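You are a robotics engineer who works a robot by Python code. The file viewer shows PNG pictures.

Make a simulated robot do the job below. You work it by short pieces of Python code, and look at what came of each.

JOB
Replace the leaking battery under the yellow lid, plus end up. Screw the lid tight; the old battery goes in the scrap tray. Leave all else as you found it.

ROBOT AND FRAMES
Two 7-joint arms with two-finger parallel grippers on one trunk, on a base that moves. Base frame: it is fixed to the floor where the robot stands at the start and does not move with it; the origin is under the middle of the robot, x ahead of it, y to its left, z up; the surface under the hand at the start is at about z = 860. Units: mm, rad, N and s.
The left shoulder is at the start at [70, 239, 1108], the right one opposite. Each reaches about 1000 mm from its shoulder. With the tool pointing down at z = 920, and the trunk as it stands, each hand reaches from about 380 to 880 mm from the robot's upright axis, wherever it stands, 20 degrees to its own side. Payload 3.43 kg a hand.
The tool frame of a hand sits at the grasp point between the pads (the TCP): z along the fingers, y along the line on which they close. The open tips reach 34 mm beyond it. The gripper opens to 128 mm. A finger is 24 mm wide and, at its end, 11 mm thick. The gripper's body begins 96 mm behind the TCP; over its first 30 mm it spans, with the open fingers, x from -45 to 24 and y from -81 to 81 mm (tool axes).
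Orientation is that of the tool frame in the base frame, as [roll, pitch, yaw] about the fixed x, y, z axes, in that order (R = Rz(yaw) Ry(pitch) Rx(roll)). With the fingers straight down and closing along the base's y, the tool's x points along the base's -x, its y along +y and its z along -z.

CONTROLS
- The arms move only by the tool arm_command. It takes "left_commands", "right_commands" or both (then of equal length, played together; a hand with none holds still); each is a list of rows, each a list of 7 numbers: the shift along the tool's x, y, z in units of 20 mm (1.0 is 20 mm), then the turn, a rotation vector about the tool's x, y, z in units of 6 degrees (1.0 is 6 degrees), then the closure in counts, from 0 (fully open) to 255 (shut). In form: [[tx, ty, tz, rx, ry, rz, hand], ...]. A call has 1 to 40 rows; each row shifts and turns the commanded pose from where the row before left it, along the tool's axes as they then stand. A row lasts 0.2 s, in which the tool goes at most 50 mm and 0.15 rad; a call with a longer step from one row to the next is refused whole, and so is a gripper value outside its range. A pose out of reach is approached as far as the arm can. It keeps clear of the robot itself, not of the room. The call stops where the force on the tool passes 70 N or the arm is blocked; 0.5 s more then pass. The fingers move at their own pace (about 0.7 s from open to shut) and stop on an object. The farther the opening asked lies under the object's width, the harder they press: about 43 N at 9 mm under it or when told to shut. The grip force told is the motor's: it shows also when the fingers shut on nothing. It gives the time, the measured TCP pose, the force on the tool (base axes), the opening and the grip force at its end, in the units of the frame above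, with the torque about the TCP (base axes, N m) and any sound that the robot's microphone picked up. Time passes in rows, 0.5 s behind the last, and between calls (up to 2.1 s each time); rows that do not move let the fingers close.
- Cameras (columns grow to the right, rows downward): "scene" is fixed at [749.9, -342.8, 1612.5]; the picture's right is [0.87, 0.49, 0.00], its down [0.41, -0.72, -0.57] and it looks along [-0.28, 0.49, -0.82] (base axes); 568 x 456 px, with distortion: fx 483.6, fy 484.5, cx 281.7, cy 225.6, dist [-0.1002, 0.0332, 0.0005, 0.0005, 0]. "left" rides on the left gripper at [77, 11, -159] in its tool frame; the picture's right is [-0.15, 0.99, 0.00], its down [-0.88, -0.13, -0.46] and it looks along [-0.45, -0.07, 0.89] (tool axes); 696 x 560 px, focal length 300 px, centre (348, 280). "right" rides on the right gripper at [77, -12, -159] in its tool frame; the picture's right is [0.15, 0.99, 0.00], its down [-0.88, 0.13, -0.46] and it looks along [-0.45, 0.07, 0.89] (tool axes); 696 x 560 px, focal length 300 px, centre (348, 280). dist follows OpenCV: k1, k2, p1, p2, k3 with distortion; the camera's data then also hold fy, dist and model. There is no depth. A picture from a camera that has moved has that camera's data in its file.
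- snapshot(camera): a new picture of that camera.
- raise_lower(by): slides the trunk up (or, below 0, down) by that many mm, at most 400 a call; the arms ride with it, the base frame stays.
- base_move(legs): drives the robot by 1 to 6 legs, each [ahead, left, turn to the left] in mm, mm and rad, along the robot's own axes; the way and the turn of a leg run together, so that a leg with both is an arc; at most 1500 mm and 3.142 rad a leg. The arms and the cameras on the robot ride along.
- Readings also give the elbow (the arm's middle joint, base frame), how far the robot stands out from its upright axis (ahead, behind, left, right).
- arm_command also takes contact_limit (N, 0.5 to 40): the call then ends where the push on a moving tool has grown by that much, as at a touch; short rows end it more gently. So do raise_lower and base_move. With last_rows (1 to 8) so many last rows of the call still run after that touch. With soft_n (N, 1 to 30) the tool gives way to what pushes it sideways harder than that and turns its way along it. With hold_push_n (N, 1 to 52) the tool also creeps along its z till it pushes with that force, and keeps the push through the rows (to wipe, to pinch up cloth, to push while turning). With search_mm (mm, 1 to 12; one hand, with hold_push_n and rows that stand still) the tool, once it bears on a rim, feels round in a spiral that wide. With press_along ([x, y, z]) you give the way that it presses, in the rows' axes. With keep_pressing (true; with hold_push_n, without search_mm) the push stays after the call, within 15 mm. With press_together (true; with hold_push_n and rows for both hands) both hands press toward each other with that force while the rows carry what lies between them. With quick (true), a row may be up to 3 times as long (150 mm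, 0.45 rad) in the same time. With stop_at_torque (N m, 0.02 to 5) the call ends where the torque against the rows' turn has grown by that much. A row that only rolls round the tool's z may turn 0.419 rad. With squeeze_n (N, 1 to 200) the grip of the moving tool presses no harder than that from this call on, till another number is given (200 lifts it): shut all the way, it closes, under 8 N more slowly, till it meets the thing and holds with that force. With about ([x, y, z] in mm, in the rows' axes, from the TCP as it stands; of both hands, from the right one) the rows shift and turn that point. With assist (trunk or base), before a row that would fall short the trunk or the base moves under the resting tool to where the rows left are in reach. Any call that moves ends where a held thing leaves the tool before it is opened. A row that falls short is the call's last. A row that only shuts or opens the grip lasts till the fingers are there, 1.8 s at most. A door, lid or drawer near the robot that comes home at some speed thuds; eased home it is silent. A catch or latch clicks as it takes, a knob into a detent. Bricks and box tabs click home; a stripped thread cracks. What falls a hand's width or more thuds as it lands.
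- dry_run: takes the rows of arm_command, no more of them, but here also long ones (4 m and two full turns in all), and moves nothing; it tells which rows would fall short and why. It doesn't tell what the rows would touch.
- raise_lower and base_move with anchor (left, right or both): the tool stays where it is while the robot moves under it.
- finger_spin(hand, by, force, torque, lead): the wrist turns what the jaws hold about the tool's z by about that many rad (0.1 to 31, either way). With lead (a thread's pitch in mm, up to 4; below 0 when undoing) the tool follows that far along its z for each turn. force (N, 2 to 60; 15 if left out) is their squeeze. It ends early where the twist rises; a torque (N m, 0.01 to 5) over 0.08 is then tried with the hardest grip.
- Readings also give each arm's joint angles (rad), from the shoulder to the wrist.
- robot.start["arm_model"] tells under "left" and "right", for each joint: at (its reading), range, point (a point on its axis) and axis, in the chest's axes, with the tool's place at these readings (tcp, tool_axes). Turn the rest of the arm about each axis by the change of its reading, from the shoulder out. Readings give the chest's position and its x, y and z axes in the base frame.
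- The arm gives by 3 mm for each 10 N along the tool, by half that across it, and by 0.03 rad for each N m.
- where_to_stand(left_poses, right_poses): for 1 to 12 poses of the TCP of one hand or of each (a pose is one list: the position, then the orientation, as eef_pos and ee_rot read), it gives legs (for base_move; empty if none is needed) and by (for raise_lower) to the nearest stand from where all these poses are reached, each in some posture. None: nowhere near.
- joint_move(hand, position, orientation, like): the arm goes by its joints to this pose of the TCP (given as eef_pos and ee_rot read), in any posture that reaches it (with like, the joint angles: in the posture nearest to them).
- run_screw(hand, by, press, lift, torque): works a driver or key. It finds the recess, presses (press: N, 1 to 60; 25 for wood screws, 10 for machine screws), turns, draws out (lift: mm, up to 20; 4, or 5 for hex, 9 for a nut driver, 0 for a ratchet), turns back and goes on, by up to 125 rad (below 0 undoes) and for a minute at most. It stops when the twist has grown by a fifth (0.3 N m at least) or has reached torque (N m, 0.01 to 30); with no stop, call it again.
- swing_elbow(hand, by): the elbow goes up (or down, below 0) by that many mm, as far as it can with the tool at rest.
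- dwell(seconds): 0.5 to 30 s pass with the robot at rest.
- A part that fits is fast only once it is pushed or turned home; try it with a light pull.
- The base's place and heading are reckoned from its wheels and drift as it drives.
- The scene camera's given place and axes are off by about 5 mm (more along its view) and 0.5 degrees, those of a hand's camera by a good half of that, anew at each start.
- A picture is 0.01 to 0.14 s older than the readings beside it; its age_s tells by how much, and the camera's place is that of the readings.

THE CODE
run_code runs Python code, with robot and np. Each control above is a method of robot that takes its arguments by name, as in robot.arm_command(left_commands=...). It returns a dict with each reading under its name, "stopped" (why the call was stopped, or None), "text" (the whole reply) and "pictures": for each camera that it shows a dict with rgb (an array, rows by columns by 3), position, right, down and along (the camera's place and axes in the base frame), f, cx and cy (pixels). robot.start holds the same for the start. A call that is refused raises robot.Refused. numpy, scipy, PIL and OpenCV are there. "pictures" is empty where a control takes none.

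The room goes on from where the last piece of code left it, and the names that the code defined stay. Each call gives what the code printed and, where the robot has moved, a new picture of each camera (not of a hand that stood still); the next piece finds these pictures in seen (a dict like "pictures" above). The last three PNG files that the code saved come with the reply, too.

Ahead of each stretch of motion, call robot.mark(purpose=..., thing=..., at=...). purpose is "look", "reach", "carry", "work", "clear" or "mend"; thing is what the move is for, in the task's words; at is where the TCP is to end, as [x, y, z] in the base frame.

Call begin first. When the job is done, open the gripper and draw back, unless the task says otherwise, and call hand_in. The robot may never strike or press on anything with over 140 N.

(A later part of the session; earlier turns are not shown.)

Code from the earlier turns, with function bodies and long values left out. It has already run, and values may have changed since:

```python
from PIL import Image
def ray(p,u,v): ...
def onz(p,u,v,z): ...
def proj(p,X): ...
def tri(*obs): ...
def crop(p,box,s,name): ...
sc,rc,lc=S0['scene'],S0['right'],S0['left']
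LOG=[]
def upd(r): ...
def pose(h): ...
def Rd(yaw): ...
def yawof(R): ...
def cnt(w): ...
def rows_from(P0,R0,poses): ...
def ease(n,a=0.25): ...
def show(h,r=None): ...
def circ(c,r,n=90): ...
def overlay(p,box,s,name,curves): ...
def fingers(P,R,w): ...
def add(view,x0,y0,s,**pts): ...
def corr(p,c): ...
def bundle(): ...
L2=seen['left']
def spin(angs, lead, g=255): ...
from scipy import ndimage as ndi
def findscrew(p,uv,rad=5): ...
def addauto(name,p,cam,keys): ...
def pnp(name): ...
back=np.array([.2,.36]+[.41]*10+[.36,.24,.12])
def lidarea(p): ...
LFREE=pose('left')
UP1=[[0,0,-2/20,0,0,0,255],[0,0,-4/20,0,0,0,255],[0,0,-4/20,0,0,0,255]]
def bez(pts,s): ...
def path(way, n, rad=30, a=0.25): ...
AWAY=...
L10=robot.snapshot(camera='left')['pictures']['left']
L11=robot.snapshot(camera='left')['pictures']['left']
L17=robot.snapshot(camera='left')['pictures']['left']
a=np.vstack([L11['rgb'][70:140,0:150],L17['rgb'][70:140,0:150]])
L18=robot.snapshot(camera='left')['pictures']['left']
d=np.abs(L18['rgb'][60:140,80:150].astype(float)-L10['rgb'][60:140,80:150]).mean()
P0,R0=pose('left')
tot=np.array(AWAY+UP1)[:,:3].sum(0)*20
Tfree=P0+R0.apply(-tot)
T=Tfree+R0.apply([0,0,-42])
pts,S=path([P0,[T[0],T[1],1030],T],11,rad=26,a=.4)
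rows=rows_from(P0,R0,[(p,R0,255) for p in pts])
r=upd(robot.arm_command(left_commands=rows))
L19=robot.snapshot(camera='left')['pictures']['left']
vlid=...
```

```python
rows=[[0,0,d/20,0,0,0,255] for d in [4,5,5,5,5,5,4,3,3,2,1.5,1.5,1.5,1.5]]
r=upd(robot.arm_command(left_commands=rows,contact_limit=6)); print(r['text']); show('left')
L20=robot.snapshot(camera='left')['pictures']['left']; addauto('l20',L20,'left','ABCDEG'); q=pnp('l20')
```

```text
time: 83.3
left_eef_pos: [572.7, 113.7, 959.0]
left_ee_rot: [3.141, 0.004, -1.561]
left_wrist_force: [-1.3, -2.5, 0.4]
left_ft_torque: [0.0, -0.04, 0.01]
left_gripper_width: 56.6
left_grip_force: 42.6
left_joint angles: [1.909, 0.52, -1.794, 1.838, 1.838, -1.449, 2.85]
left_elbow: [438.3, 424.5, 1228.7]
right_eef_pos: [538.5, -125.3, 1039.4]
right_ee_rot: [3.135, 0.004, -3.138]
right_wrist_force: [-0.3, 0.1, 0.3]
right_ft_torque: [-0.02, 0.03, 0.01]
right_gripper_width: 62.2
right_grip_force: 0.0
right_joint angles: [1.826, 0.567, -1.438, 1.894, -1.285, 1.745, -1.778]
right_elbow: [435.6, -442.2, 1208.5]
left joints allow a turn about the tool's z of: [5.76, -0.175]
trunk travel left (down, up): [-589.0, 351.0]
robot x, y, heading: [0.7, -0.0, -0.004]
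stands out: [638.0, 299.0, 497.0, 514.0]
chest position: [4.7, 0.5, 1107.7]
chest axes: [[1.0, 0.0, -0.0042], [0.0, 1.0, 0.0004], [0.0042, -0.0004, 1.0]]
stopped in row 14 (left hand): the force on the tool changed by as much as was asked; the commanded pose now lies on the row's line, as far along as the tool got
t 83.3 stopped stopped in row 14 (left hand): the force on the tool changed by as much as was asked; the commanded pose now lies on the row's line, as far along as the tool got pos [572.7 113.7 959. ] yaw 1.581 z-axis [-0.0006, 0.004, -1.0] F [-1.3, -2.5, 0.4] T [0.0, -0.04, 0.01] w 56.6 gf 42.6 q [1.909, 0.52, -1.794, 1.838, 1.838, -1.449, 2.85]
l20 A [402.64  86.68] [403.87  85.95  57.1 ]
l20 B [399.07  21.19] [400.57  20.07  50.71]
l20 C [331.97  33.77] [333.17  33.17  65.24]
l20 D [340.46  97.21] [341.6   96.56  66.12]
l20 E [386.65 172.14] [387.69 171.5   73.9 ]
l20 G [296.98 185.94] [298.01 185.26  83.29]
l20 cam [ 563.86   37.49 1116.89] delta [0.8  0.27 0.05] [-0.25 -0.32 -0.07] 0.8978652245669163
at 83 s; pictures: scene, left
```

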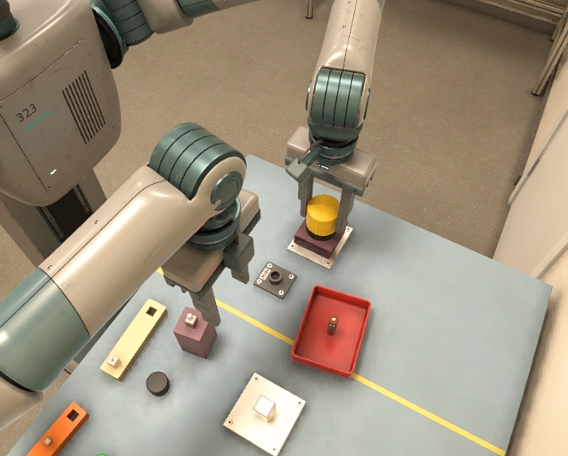

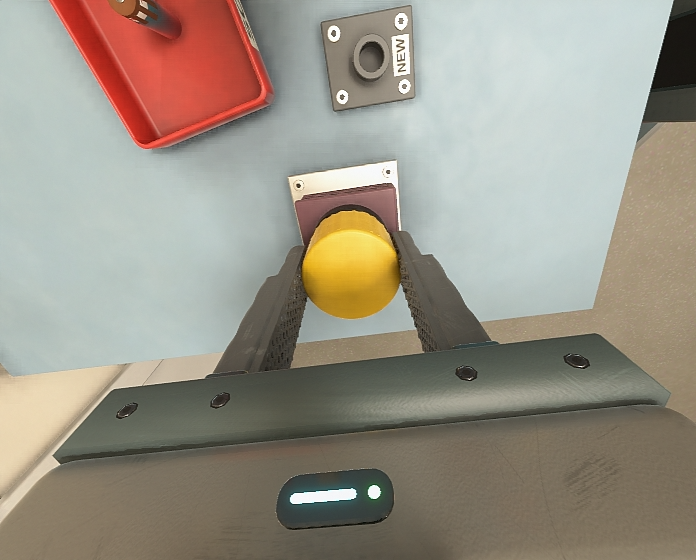

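```python
robot.mark(purpose="work",thing="yellow lid (screw tight)",at=[573,114.6,953])
angs=np.array([.08,.16,.24]+[.3]*15+[.25,.15]); print(angs.sum())
rows=[[0,0,1.3/20,0,0,0,255]]+spin(angs,2.3)
r=upd(robot.arm_command(left_commands=rows,stop_at_torque=0.5)); print(r['text']); show('left')
L21=robot.snapshot(camera='left')['pictures']['left']; addauto('l21',L21,'left','ABCDEGH'); q=pnp('l21'); q=pnp('l2'); print(lidarea(L21),lidarea(L20),lidarea(L2))
```

```text
5.38
time: 88.2
left_eef_pos: [573.8, 113.7, 957.3]
left_ee_rot: [-3.141, 0.001, -0.661]
left_wrist_force: [-1.0, -3.3, 4.7]
left_ft_torque: [-0.02, -0.01, 0.06]
left_gripper_width: 56.6
left_grip_force: 42.7
left_joint angles: [1.662, 0.532, -1.461, 1.838, 1.686, -1.7, -2.487]
left_elbow: [452.2, 427.8, 1149.3]
right_eef_pos: [538.2, -125.4, 1039.5]
right_ee_rot: [3.135, 0.004, -3.138]
right_wrist_force: [-0.1, 0.8, -0.4]
right_ft_torque: [0.0, -0.01, 0.0]
right_gripper_width: 62.2
right_grip_force: 0.0
right_joint angles: [1.824, 0.569, -1.44, 1.895, -1.286, 1.744, -1.778]
right_elbow: [435.6, -442.2, 1208.5]
left joints allow a turn about the tool's z of: [0.524, -5.585]
trunk travel left (down, up): [-589.0, 351.0]
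robot x, y, heading: [0.7, -0.0, -0.004]
stands out: [650.0, 299.0, 498.0, 514.0]
chest position: [4.4, -0.7, 1109.6]
chest axes: [[1.0, 0.0, -0.0039], [0.0, 1.0, 0.0005], [0.0039, -0.0005, 1.0]]
t 88.2 stopped None pos [573.8 113.7 957.3] yaw 2.481 z-axis [-0.0004, 0.0011, -1.0] F [-1.0, -3.3, 4.7] T [-0.02, -0.01, 0.06] w 56.6 gf 42.7 q [1.662, 0.532, -1.461, 1.838, 1.686, -1.7, -2.487]
l21 A [480.41 186.46] [481.28 187.14  53.89]
l21 B [519.72 150.56] [520.73 151.34  56.49]
l21 C [485.81 104.95] [486.59 105.28  60.43]
l21 D [445.9  145.16] [446.29 145.59  53.2 ]
l21 E [415.02 222.15] [415.39 222.93  67.53]
l21 G [353.35 159.66] [353.48 160.2   75.53]
l21 H [286.13 235.77] [285.91 236.43  64.54]
l21 cam [ 627.51   59.33 1114.5 ] delta [ 0.13 -0.17 -1.34] [ 0.11 -0.15 -0.63] 0.8694090608087859
l2 cam [ 628.66   59.19 1110.1 ] delta [-0.   -0.42  0.76] [ 0.22 -0.8   1.16] 1.0648549414955581
(np.int64(8258), np.float64(350.7859045773795), np.float64(265.6751029304917)) (np.int64(8278), np.float64(350.5200531529355), np.float64(265.56342111621166)) (np.int64(8360), np.float64(350.988995215311), np.float64(267.05933014354065))
at 88 s; pictures: scene, left
```

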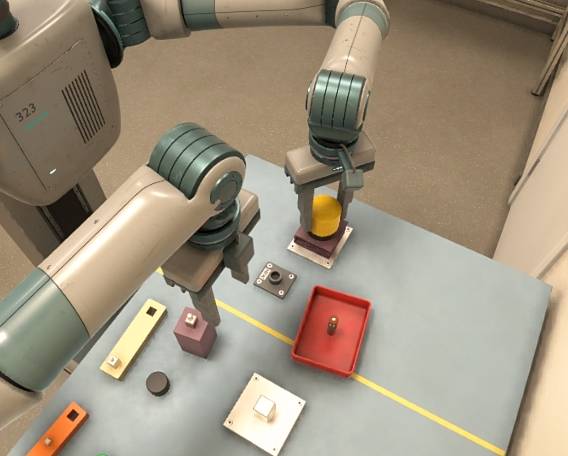

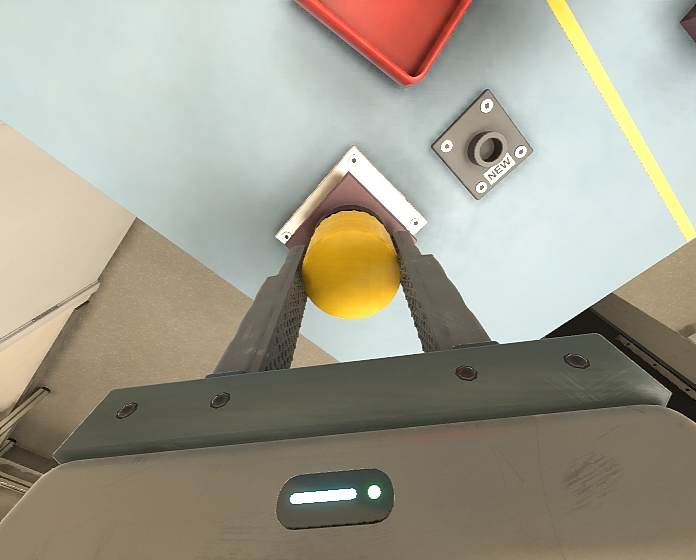

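```python
rows=[[0,0,-1.3/20,0,0,0,255],[0,0,0,0,0,0,cnt(70)]]+spin(-back,0,cnt(70))+[[0,0,0,0,0,0,255]]*2
r=upd(robot.arm_command(left_commands=rows)); show('left')
if not r['stopped'] and np.linalg.norm(r['left_wrist_force'])<10 and r['left_grip_force']>35:
    rows=spin(angs,2.2); rows[0][2]+=0.9/20
    r=upd(robot.arm_command(left_commands=rows,stop_at_torque=0.5)); print(r['text']); show('left')
```

```text
t 92.8 stopped None pos [573.7 113.7 957.1] yaw 1.582 z-axis [-0.0046, 0.004, -1.0] F [-2.6, -1.0, 0.2] T [-0.01, -0.04, 0.03] w 56.1 gf 43.2 q [1.899, 0.518, -1.785, 1.836, 1.833, -1.457, 2.852]
time: 97.4
left_eef_pos: [572.3, 113.5, 954.3]
left_ee_rot: [3.137, 0.002, -0.656]
left_wrist_force: [-2.0, -2.9, 3.0]
left_ft_torque: [-0.02, 0.03, 0.0]
left_gripper_width: 55.8
left_grip_force: 42.3
left_joint angles: [1.655, 0.534, -1.457, 1.84, 1.681, -1.698, -2.48]
left_elbow: [454.8, 430.2, 1144.9]
right_eef_pos: [538.3, -125.3, 1039.4]
right_ee_rot: [3.135, 0.004, -3.138]
right_wrist_force: [-0.2, 0.3, -0.1]
right_ft_torque: [0.02, 0.01, 0.06]
right_gripper_width: 62.2
right_grip_force: 0.0
right_joint angles: [1.822, 0.569, -1.44, 1.897, -1.288, 1.742, -1.777]
right_elbow: [431.9, -444.3, 1209.1]
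left joints allow a turn about the tool's z of: [0.524, -5.585]
trunk travel left (down, up): [-589.0, 351.0]
robot x, y, heading: [0.7, -0.0, -0.004]
stands out: [650.0, 299.0, 499.0, 514.0]
chest position: [4.1, -1.7, 1111.2]
chest axes: [[1.0, -0.0001, -0.0041], [0.0001, 1.0, 0.0004], [0.0041, -0.0004, 1.0]]
t 97.4 stopped None pos [572.3 113.5 954.3] yaw 2.486 z-axis [-0.0044, -0.0024, -1.0] F [-2.0, -2.9, 3.0] T [-0.02, 0.03, 0.0] w 55.8 gf 42.3 q [1.655, 0.534, -1.457, 1.84, 1.681, -1.698, -2.48]
at 97 s; pictures: scene
```

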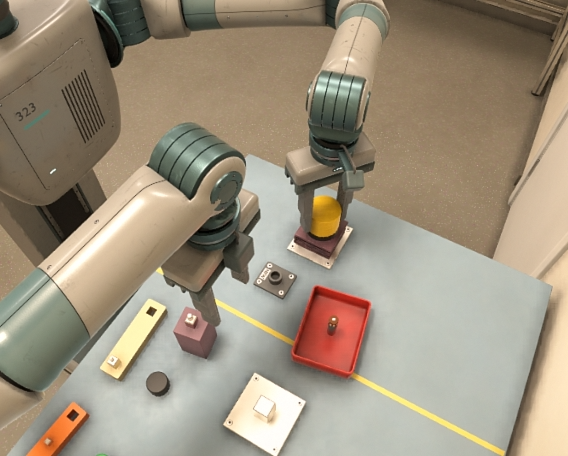

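```python
rows=[[0,0,-0.9/20,0,0,0,255],[0,0,0,0,0,0,cnt(70)]]+spin(-back,0,cnt(70))+[[0,0,0,0,0,0,255]]*2
r=upd(robot.arm_command(left_commands=rows)); show('left'); q7=r['left_joint angles'][6]
if not r['stopped'] and np.linalg.norm(r['left_wrist_force'])<10 and r['left_grip_force']>35:
    angs3=np.array([.08,.16,.24,.3,.3,.3,.3,.3,.24,.18,.14]+[.11]*29); print(angs3.sum())
    rows=spin(angs3,2.1); rows[0][2]+=0.7/20
    r=upd(robot.arm_command(left_commands=rows,stop_at_torque=0.5)); print(r['text']); show('left'); print('turned',q7-r['left_joint angles'][6])
```

```text
t 102.2 stopped None pos [572.3 113.9 954.3] yaw 1.581 z-axis [-0.0046, 0.005, -1.0] F [-0.5, 1.3, 0.0] T [0.03, 0.01, 0.01] w 56.8 gf 42.7 q [1.894, 0.52, -1.784, 1.836, 1.827, -1.459, 2.854]
5.7299999999999995
time: 109.8
left_eef_pos: [571.6, 114.2, 953.8]
left_ee_rot: [3.141, 0.004, -0.257]
left_wrist_force: [1.6, -1.5, 0.6]
left_ft_torque: [0.07, -0.04, -0.37]
left_gripper_width: 56.3
left_grip_force: 42.5
left_joint angles: [1.672, 0.534, -1.48, 1.841, 1.693, -1.682, -2.082]
left_elbow: [451.9, 429.9, 1151.9]
right_eef_pos: [538.8, -125.2, 1039.4]
right_ee_rot: [3.135, 0.004, -3.138]
right_wrist_force: [0.4, 0.0, 0.4]
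right_ft_torque: [0.01, -0.02, -0.02]
right_gripper_width: 62.2
right_grip_force: 0.0
right_joint angles: [1.824, 0.569, -1.438, 1.895, -1.285, 1.744, -1.777]
right_elbow: [433.2, -442.6, 1209.8]
left joints allow a turn about the tool's z of: [0.873, -5.061]
trunk travel left (down, up): [-590.0, 350.0]
robot x, y, heading: [0.8, -0.0, -0.004]
stands out: [670.0, 299.0, 498.0, 514.0]
chest position: [4.3, -0.1, 1108.6]
chest axes: [[1.0, -0.0002, -0.0047], [0.0002, 1.0, 0.0002], [0.0047, -0.0002, 1.0]]
stopped in row 34 (left hand): the torque grew by the amount asked; the commanded pose is now the measured one
t 109.8 stopped stopped in row 34 (left hand): the torque grew by the amount asked; the commanded pose is now the measured one pos [571.6 114.2 953.8] yaw 2.885 z-axis [-0.004, 0.0004, -1.0] F [1.6, -1.5, 0.6] T [0.07, -0.04, -0.37] w 56.3 gf 42.5 q [1.672, 0.534, -1.48, 1.841, 1.693, -1.682, -2.082]
turned 4.936
at 110 s; pictures: scene, left
```

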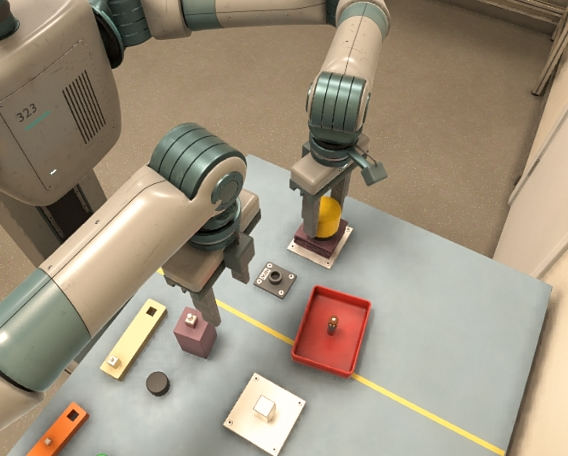

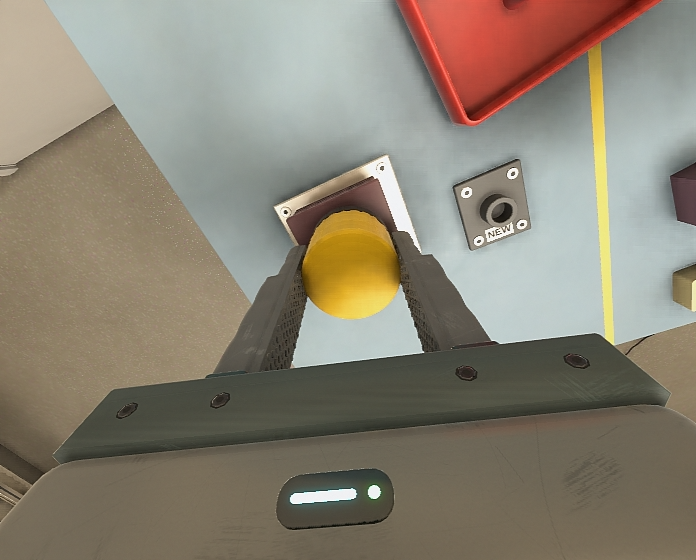

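```python
y_a=yawof(pose('left')[1])
r=upd(robot.arm_command(left_commands=spin([.018]*20,2.0),stop_at_torque=1.25)); print(r['text']); show('left'); print('turned',y_a-yawof(pose('left')[1]))
S22=robot.snapshot(camera='scene')['pictures']['scene']; L22=robot.snapshot(camera='left')['pictures']['left']; addauto('l22',L22,'left','ABCDGH'); pnp('l22'); print(lidarea(L22))
```

```text
time: 113.8
left_eef_pos: [571.2, 114.3, 953.9]
left_ee_rot: [3.14, 0.005, -0.365]
left_wrist_force: [0.8, -0.6, -0.1]
left_ft_torque: [-0.02, -0.02, -0.14]
left_gripper_width: 55.8
left_grip_force: 40.0
left_joint angles: [1.663, 0.534, -1.47, 1.841, 1.688, -1.691, -2.189]
left_elbow: [453.9, 431.1, 1148.8]
right_eef_pos: [538.7, -124.9, 1039.4]
right_ee_rot: [3.135, 0.004, -3.138]
right_wrist_force: [-0.2, -0.5, 0.2]
right_ft_torque: [-0.01, 0.02, 0.02]
right_gripper_width: 62.2
right_grip_force: 0.0
right_joint angles: [1.824, 0.569, -1.438, 1.895, -1.285, 1.744, -1.777]
right_elbow: [433.2, -442.6, 1209.8]
left joints allow a turn about the tool's z of: [0.698, -5.236]
trunk travel left (down, up): [-590.0, 350.0]
robot x, y, heading: [0.7, -0.0, -0.004]
stands out: [666.0, 299.0, 498.0, 514.0]
chest position: [4.2, 0.2, 1108.6]
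chest axes: [[1.0, -0.0001, -0.0047], [0.0001, 1.0, 0.0001], [0.0047, -0.0001, 1.0]]
stopped in row 11 (left hand): the torque grew by the amount asked; the commanded pose is now the measured one
t 113.8 stopped stopped in row 11 (left hand): the torque grew by the amount asked; the commanded pose is now the measured one pos [571.2 114.3 953.9] yaw 2.777 z-axis [-0.0052, 0.0003, -1.0] F [0.8, -0.6, -0.1] T [-0.02, -0.02, -0.14] w 55.8 gf 40.0 q [1.663, 0.534, -1.47, 1.841, 1.688, -1.691, -2.189]
turned 0.10799440736681376
l22 A [480.25 227.1 ] [481.85 226.38  50.49]
l22 B [523.21 205.41] [524.87 205.09  58.58]
l22 C [507.66 154.71] [509.22 154.07  62.  ]
l22 D [462.08 179.54] [463.36 178.73  50.84]
l22 G [373.27 165.08] [374.37 164.41  72.01]
l22 H [283.07 218.86] [284.04 218.34  83.58]
l22 cam [ 641.47   77.77 1111.28] delta [-0.11  0.91 -0.36] [ 0.08 -0.57 -0.04] 1.3535701830370659
(np.int64(8279), np.float64(350.67725570721103), np.float64(264.964246889721))
at 114 s; pictures: scene, left
```

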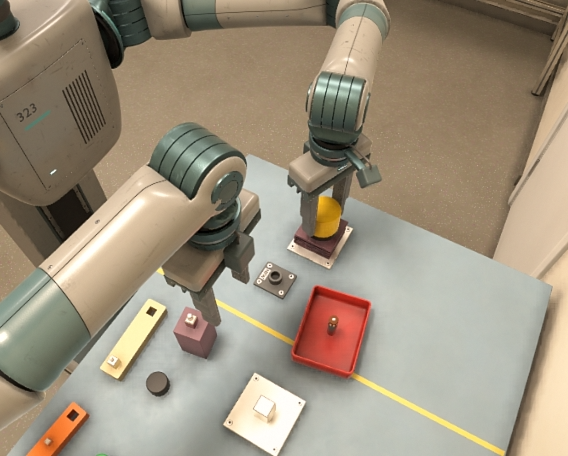

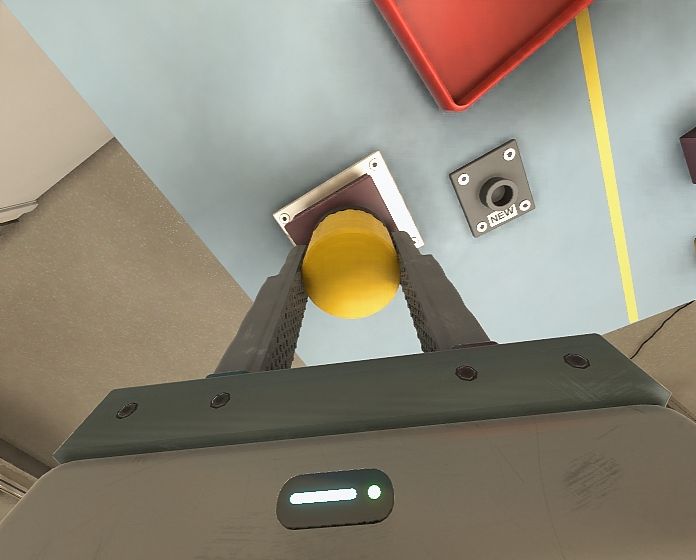

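```python
robot.mark(purpose="clear",thing="yellow lid",at=[525,215,1070])
P0,R0=pose('left'); pts,S=path([P0,[P0[0],P0[1],1050],[525,215,1070]],10,rad=40,a=.35)
rows=[[0,0,0,0,0,0,cnt(78)]]+rows_from(P0,R0,[(p,R0,cnt(78+30*s)) for p,s in zip(pts,S)])
print(robot.dry_run(left_commands=rows)['text'])
r=upd(robot.arm_command(left_commands=rows)); print(r['text'])
SE=robot.snapshot(camera='scene')['pictures']['scene']; RE=robot.snapshot(camera='right')['pictures']['right']
a=np.hstack([sc['rgb'][185:275,285:360],SE['rgb'][185:275,285:360]]); Image.fromarray(a).resize((150*9,90*9),Image.BICUBIC).save('a.png')
def yc(p):
    a=p['rgb'][185:250,295:350].astype(float); m=np.clip((a[...,1]-a[...,2]-30)/50,0,1); return m.sum(),ndi.center_of_mass(m)
print(yc(sc),yc(SE)); Image.fromarray(RE['rgb']).save('b.png')
print([l for r in LOG for l in r['text'].split('\n') if any(w in l for w in('sound','heard','thud','crack','click'))])
```

```text
every row is in reach
time: 116.9
left_eef_pos: [525.5, 215.2, 1069.7]
left_ee_rot: [3.14, 0.004, -0.357]
left_wrist_force: [0.3, 0.2, 0.0]
left_ft_torque: [0.0, -0.01, 0.02]
left_gripper_width: 108.4
left_grip_force: 0.1
left_joint angles: [1.913, 0.763, -1.468, 1.937, 1.93, -1.791, -2.271]
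left_elbow: [379.0, 513.2, 1222.8]
right_eef_pos: [538.3, -124.8, 1039.6]
right_ee_rot: [3.137, 0.003, -3.138]
right_wrist_force: [0.3, 0.1, -0.8]
right_ft_torque: [-0.02, -0.01, -0.02]
right_gripper_width: 62.2
right_grip_force: 0.1
right_joint angles: [1.824, 0.567, -1.438, 1.894, -1.285, 1.744, -1.778]
right_elbow: [433.8, -445.0, 1207.7]
left joints allow a turn about the tool's z of: [0.698, -5.76]
trunk travel left (down, up): [-590.0, 350.0]
robot x, y, heading: [0.7, -0.0, -0.004]
stands out: [618.0, 299.0, 584.0, 513.0]
chest position: [3.6, 0.6, 1108.3]
chest axes: [[1.0, 0.0, -0.0041], [0.0, 1.0, -0.0004], [0.0041, 0.0004, 1.0]]
(np.float64(1214.18), (np.float64(30.96588644187847), np.float64(27.77173071537993))) (np.float64(1221.24), (np.float64(30.914267465854383), np.float64(27.799597130785106)))
[]
at 117 s; pictures: scene, left, a.png, b.png
```

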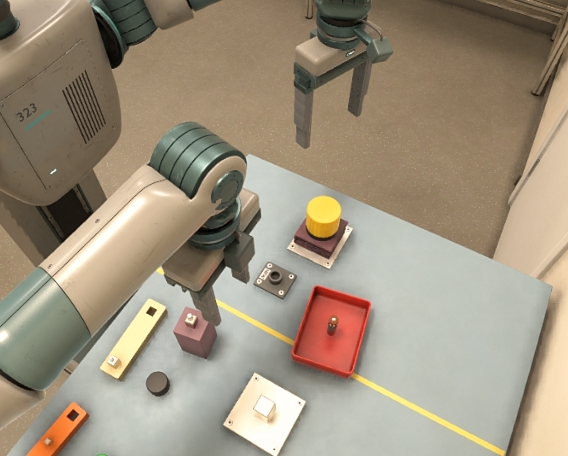

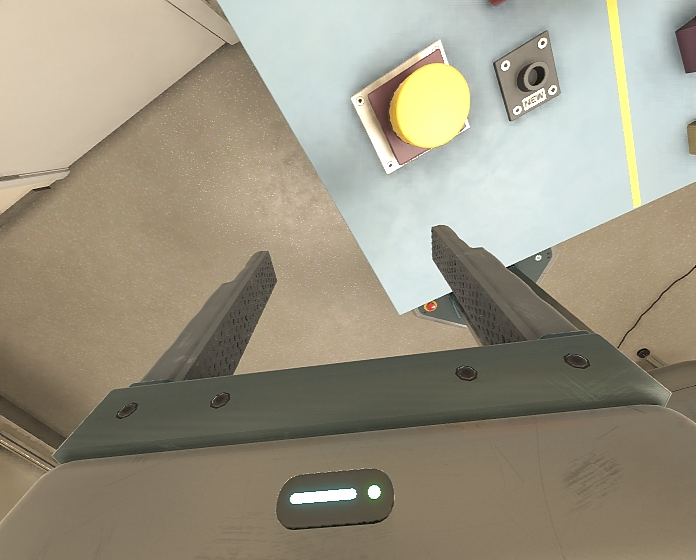

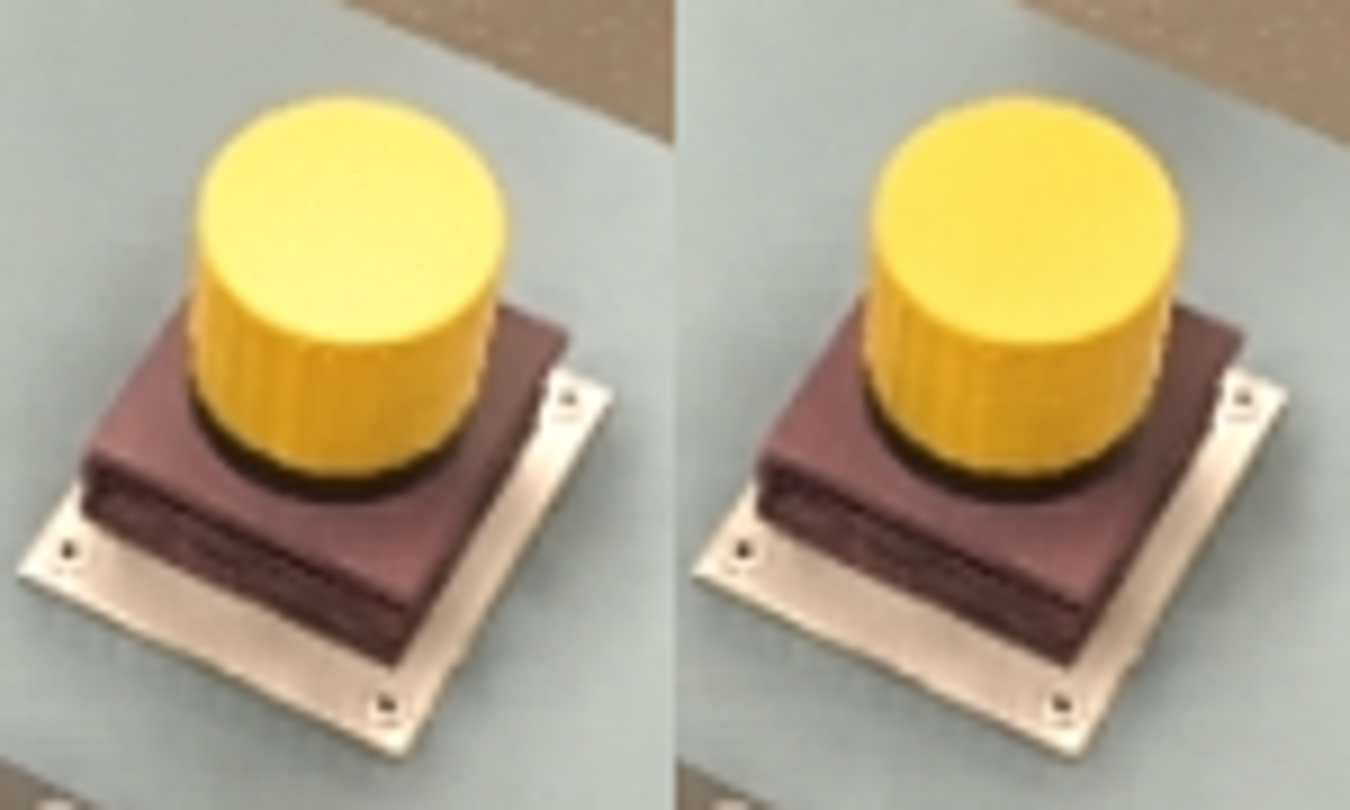

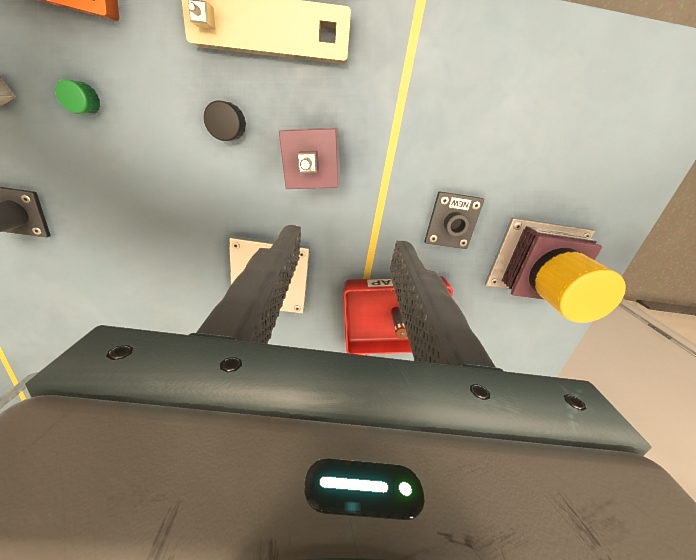

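Request:
hand_in()

```text
Handed in.
```

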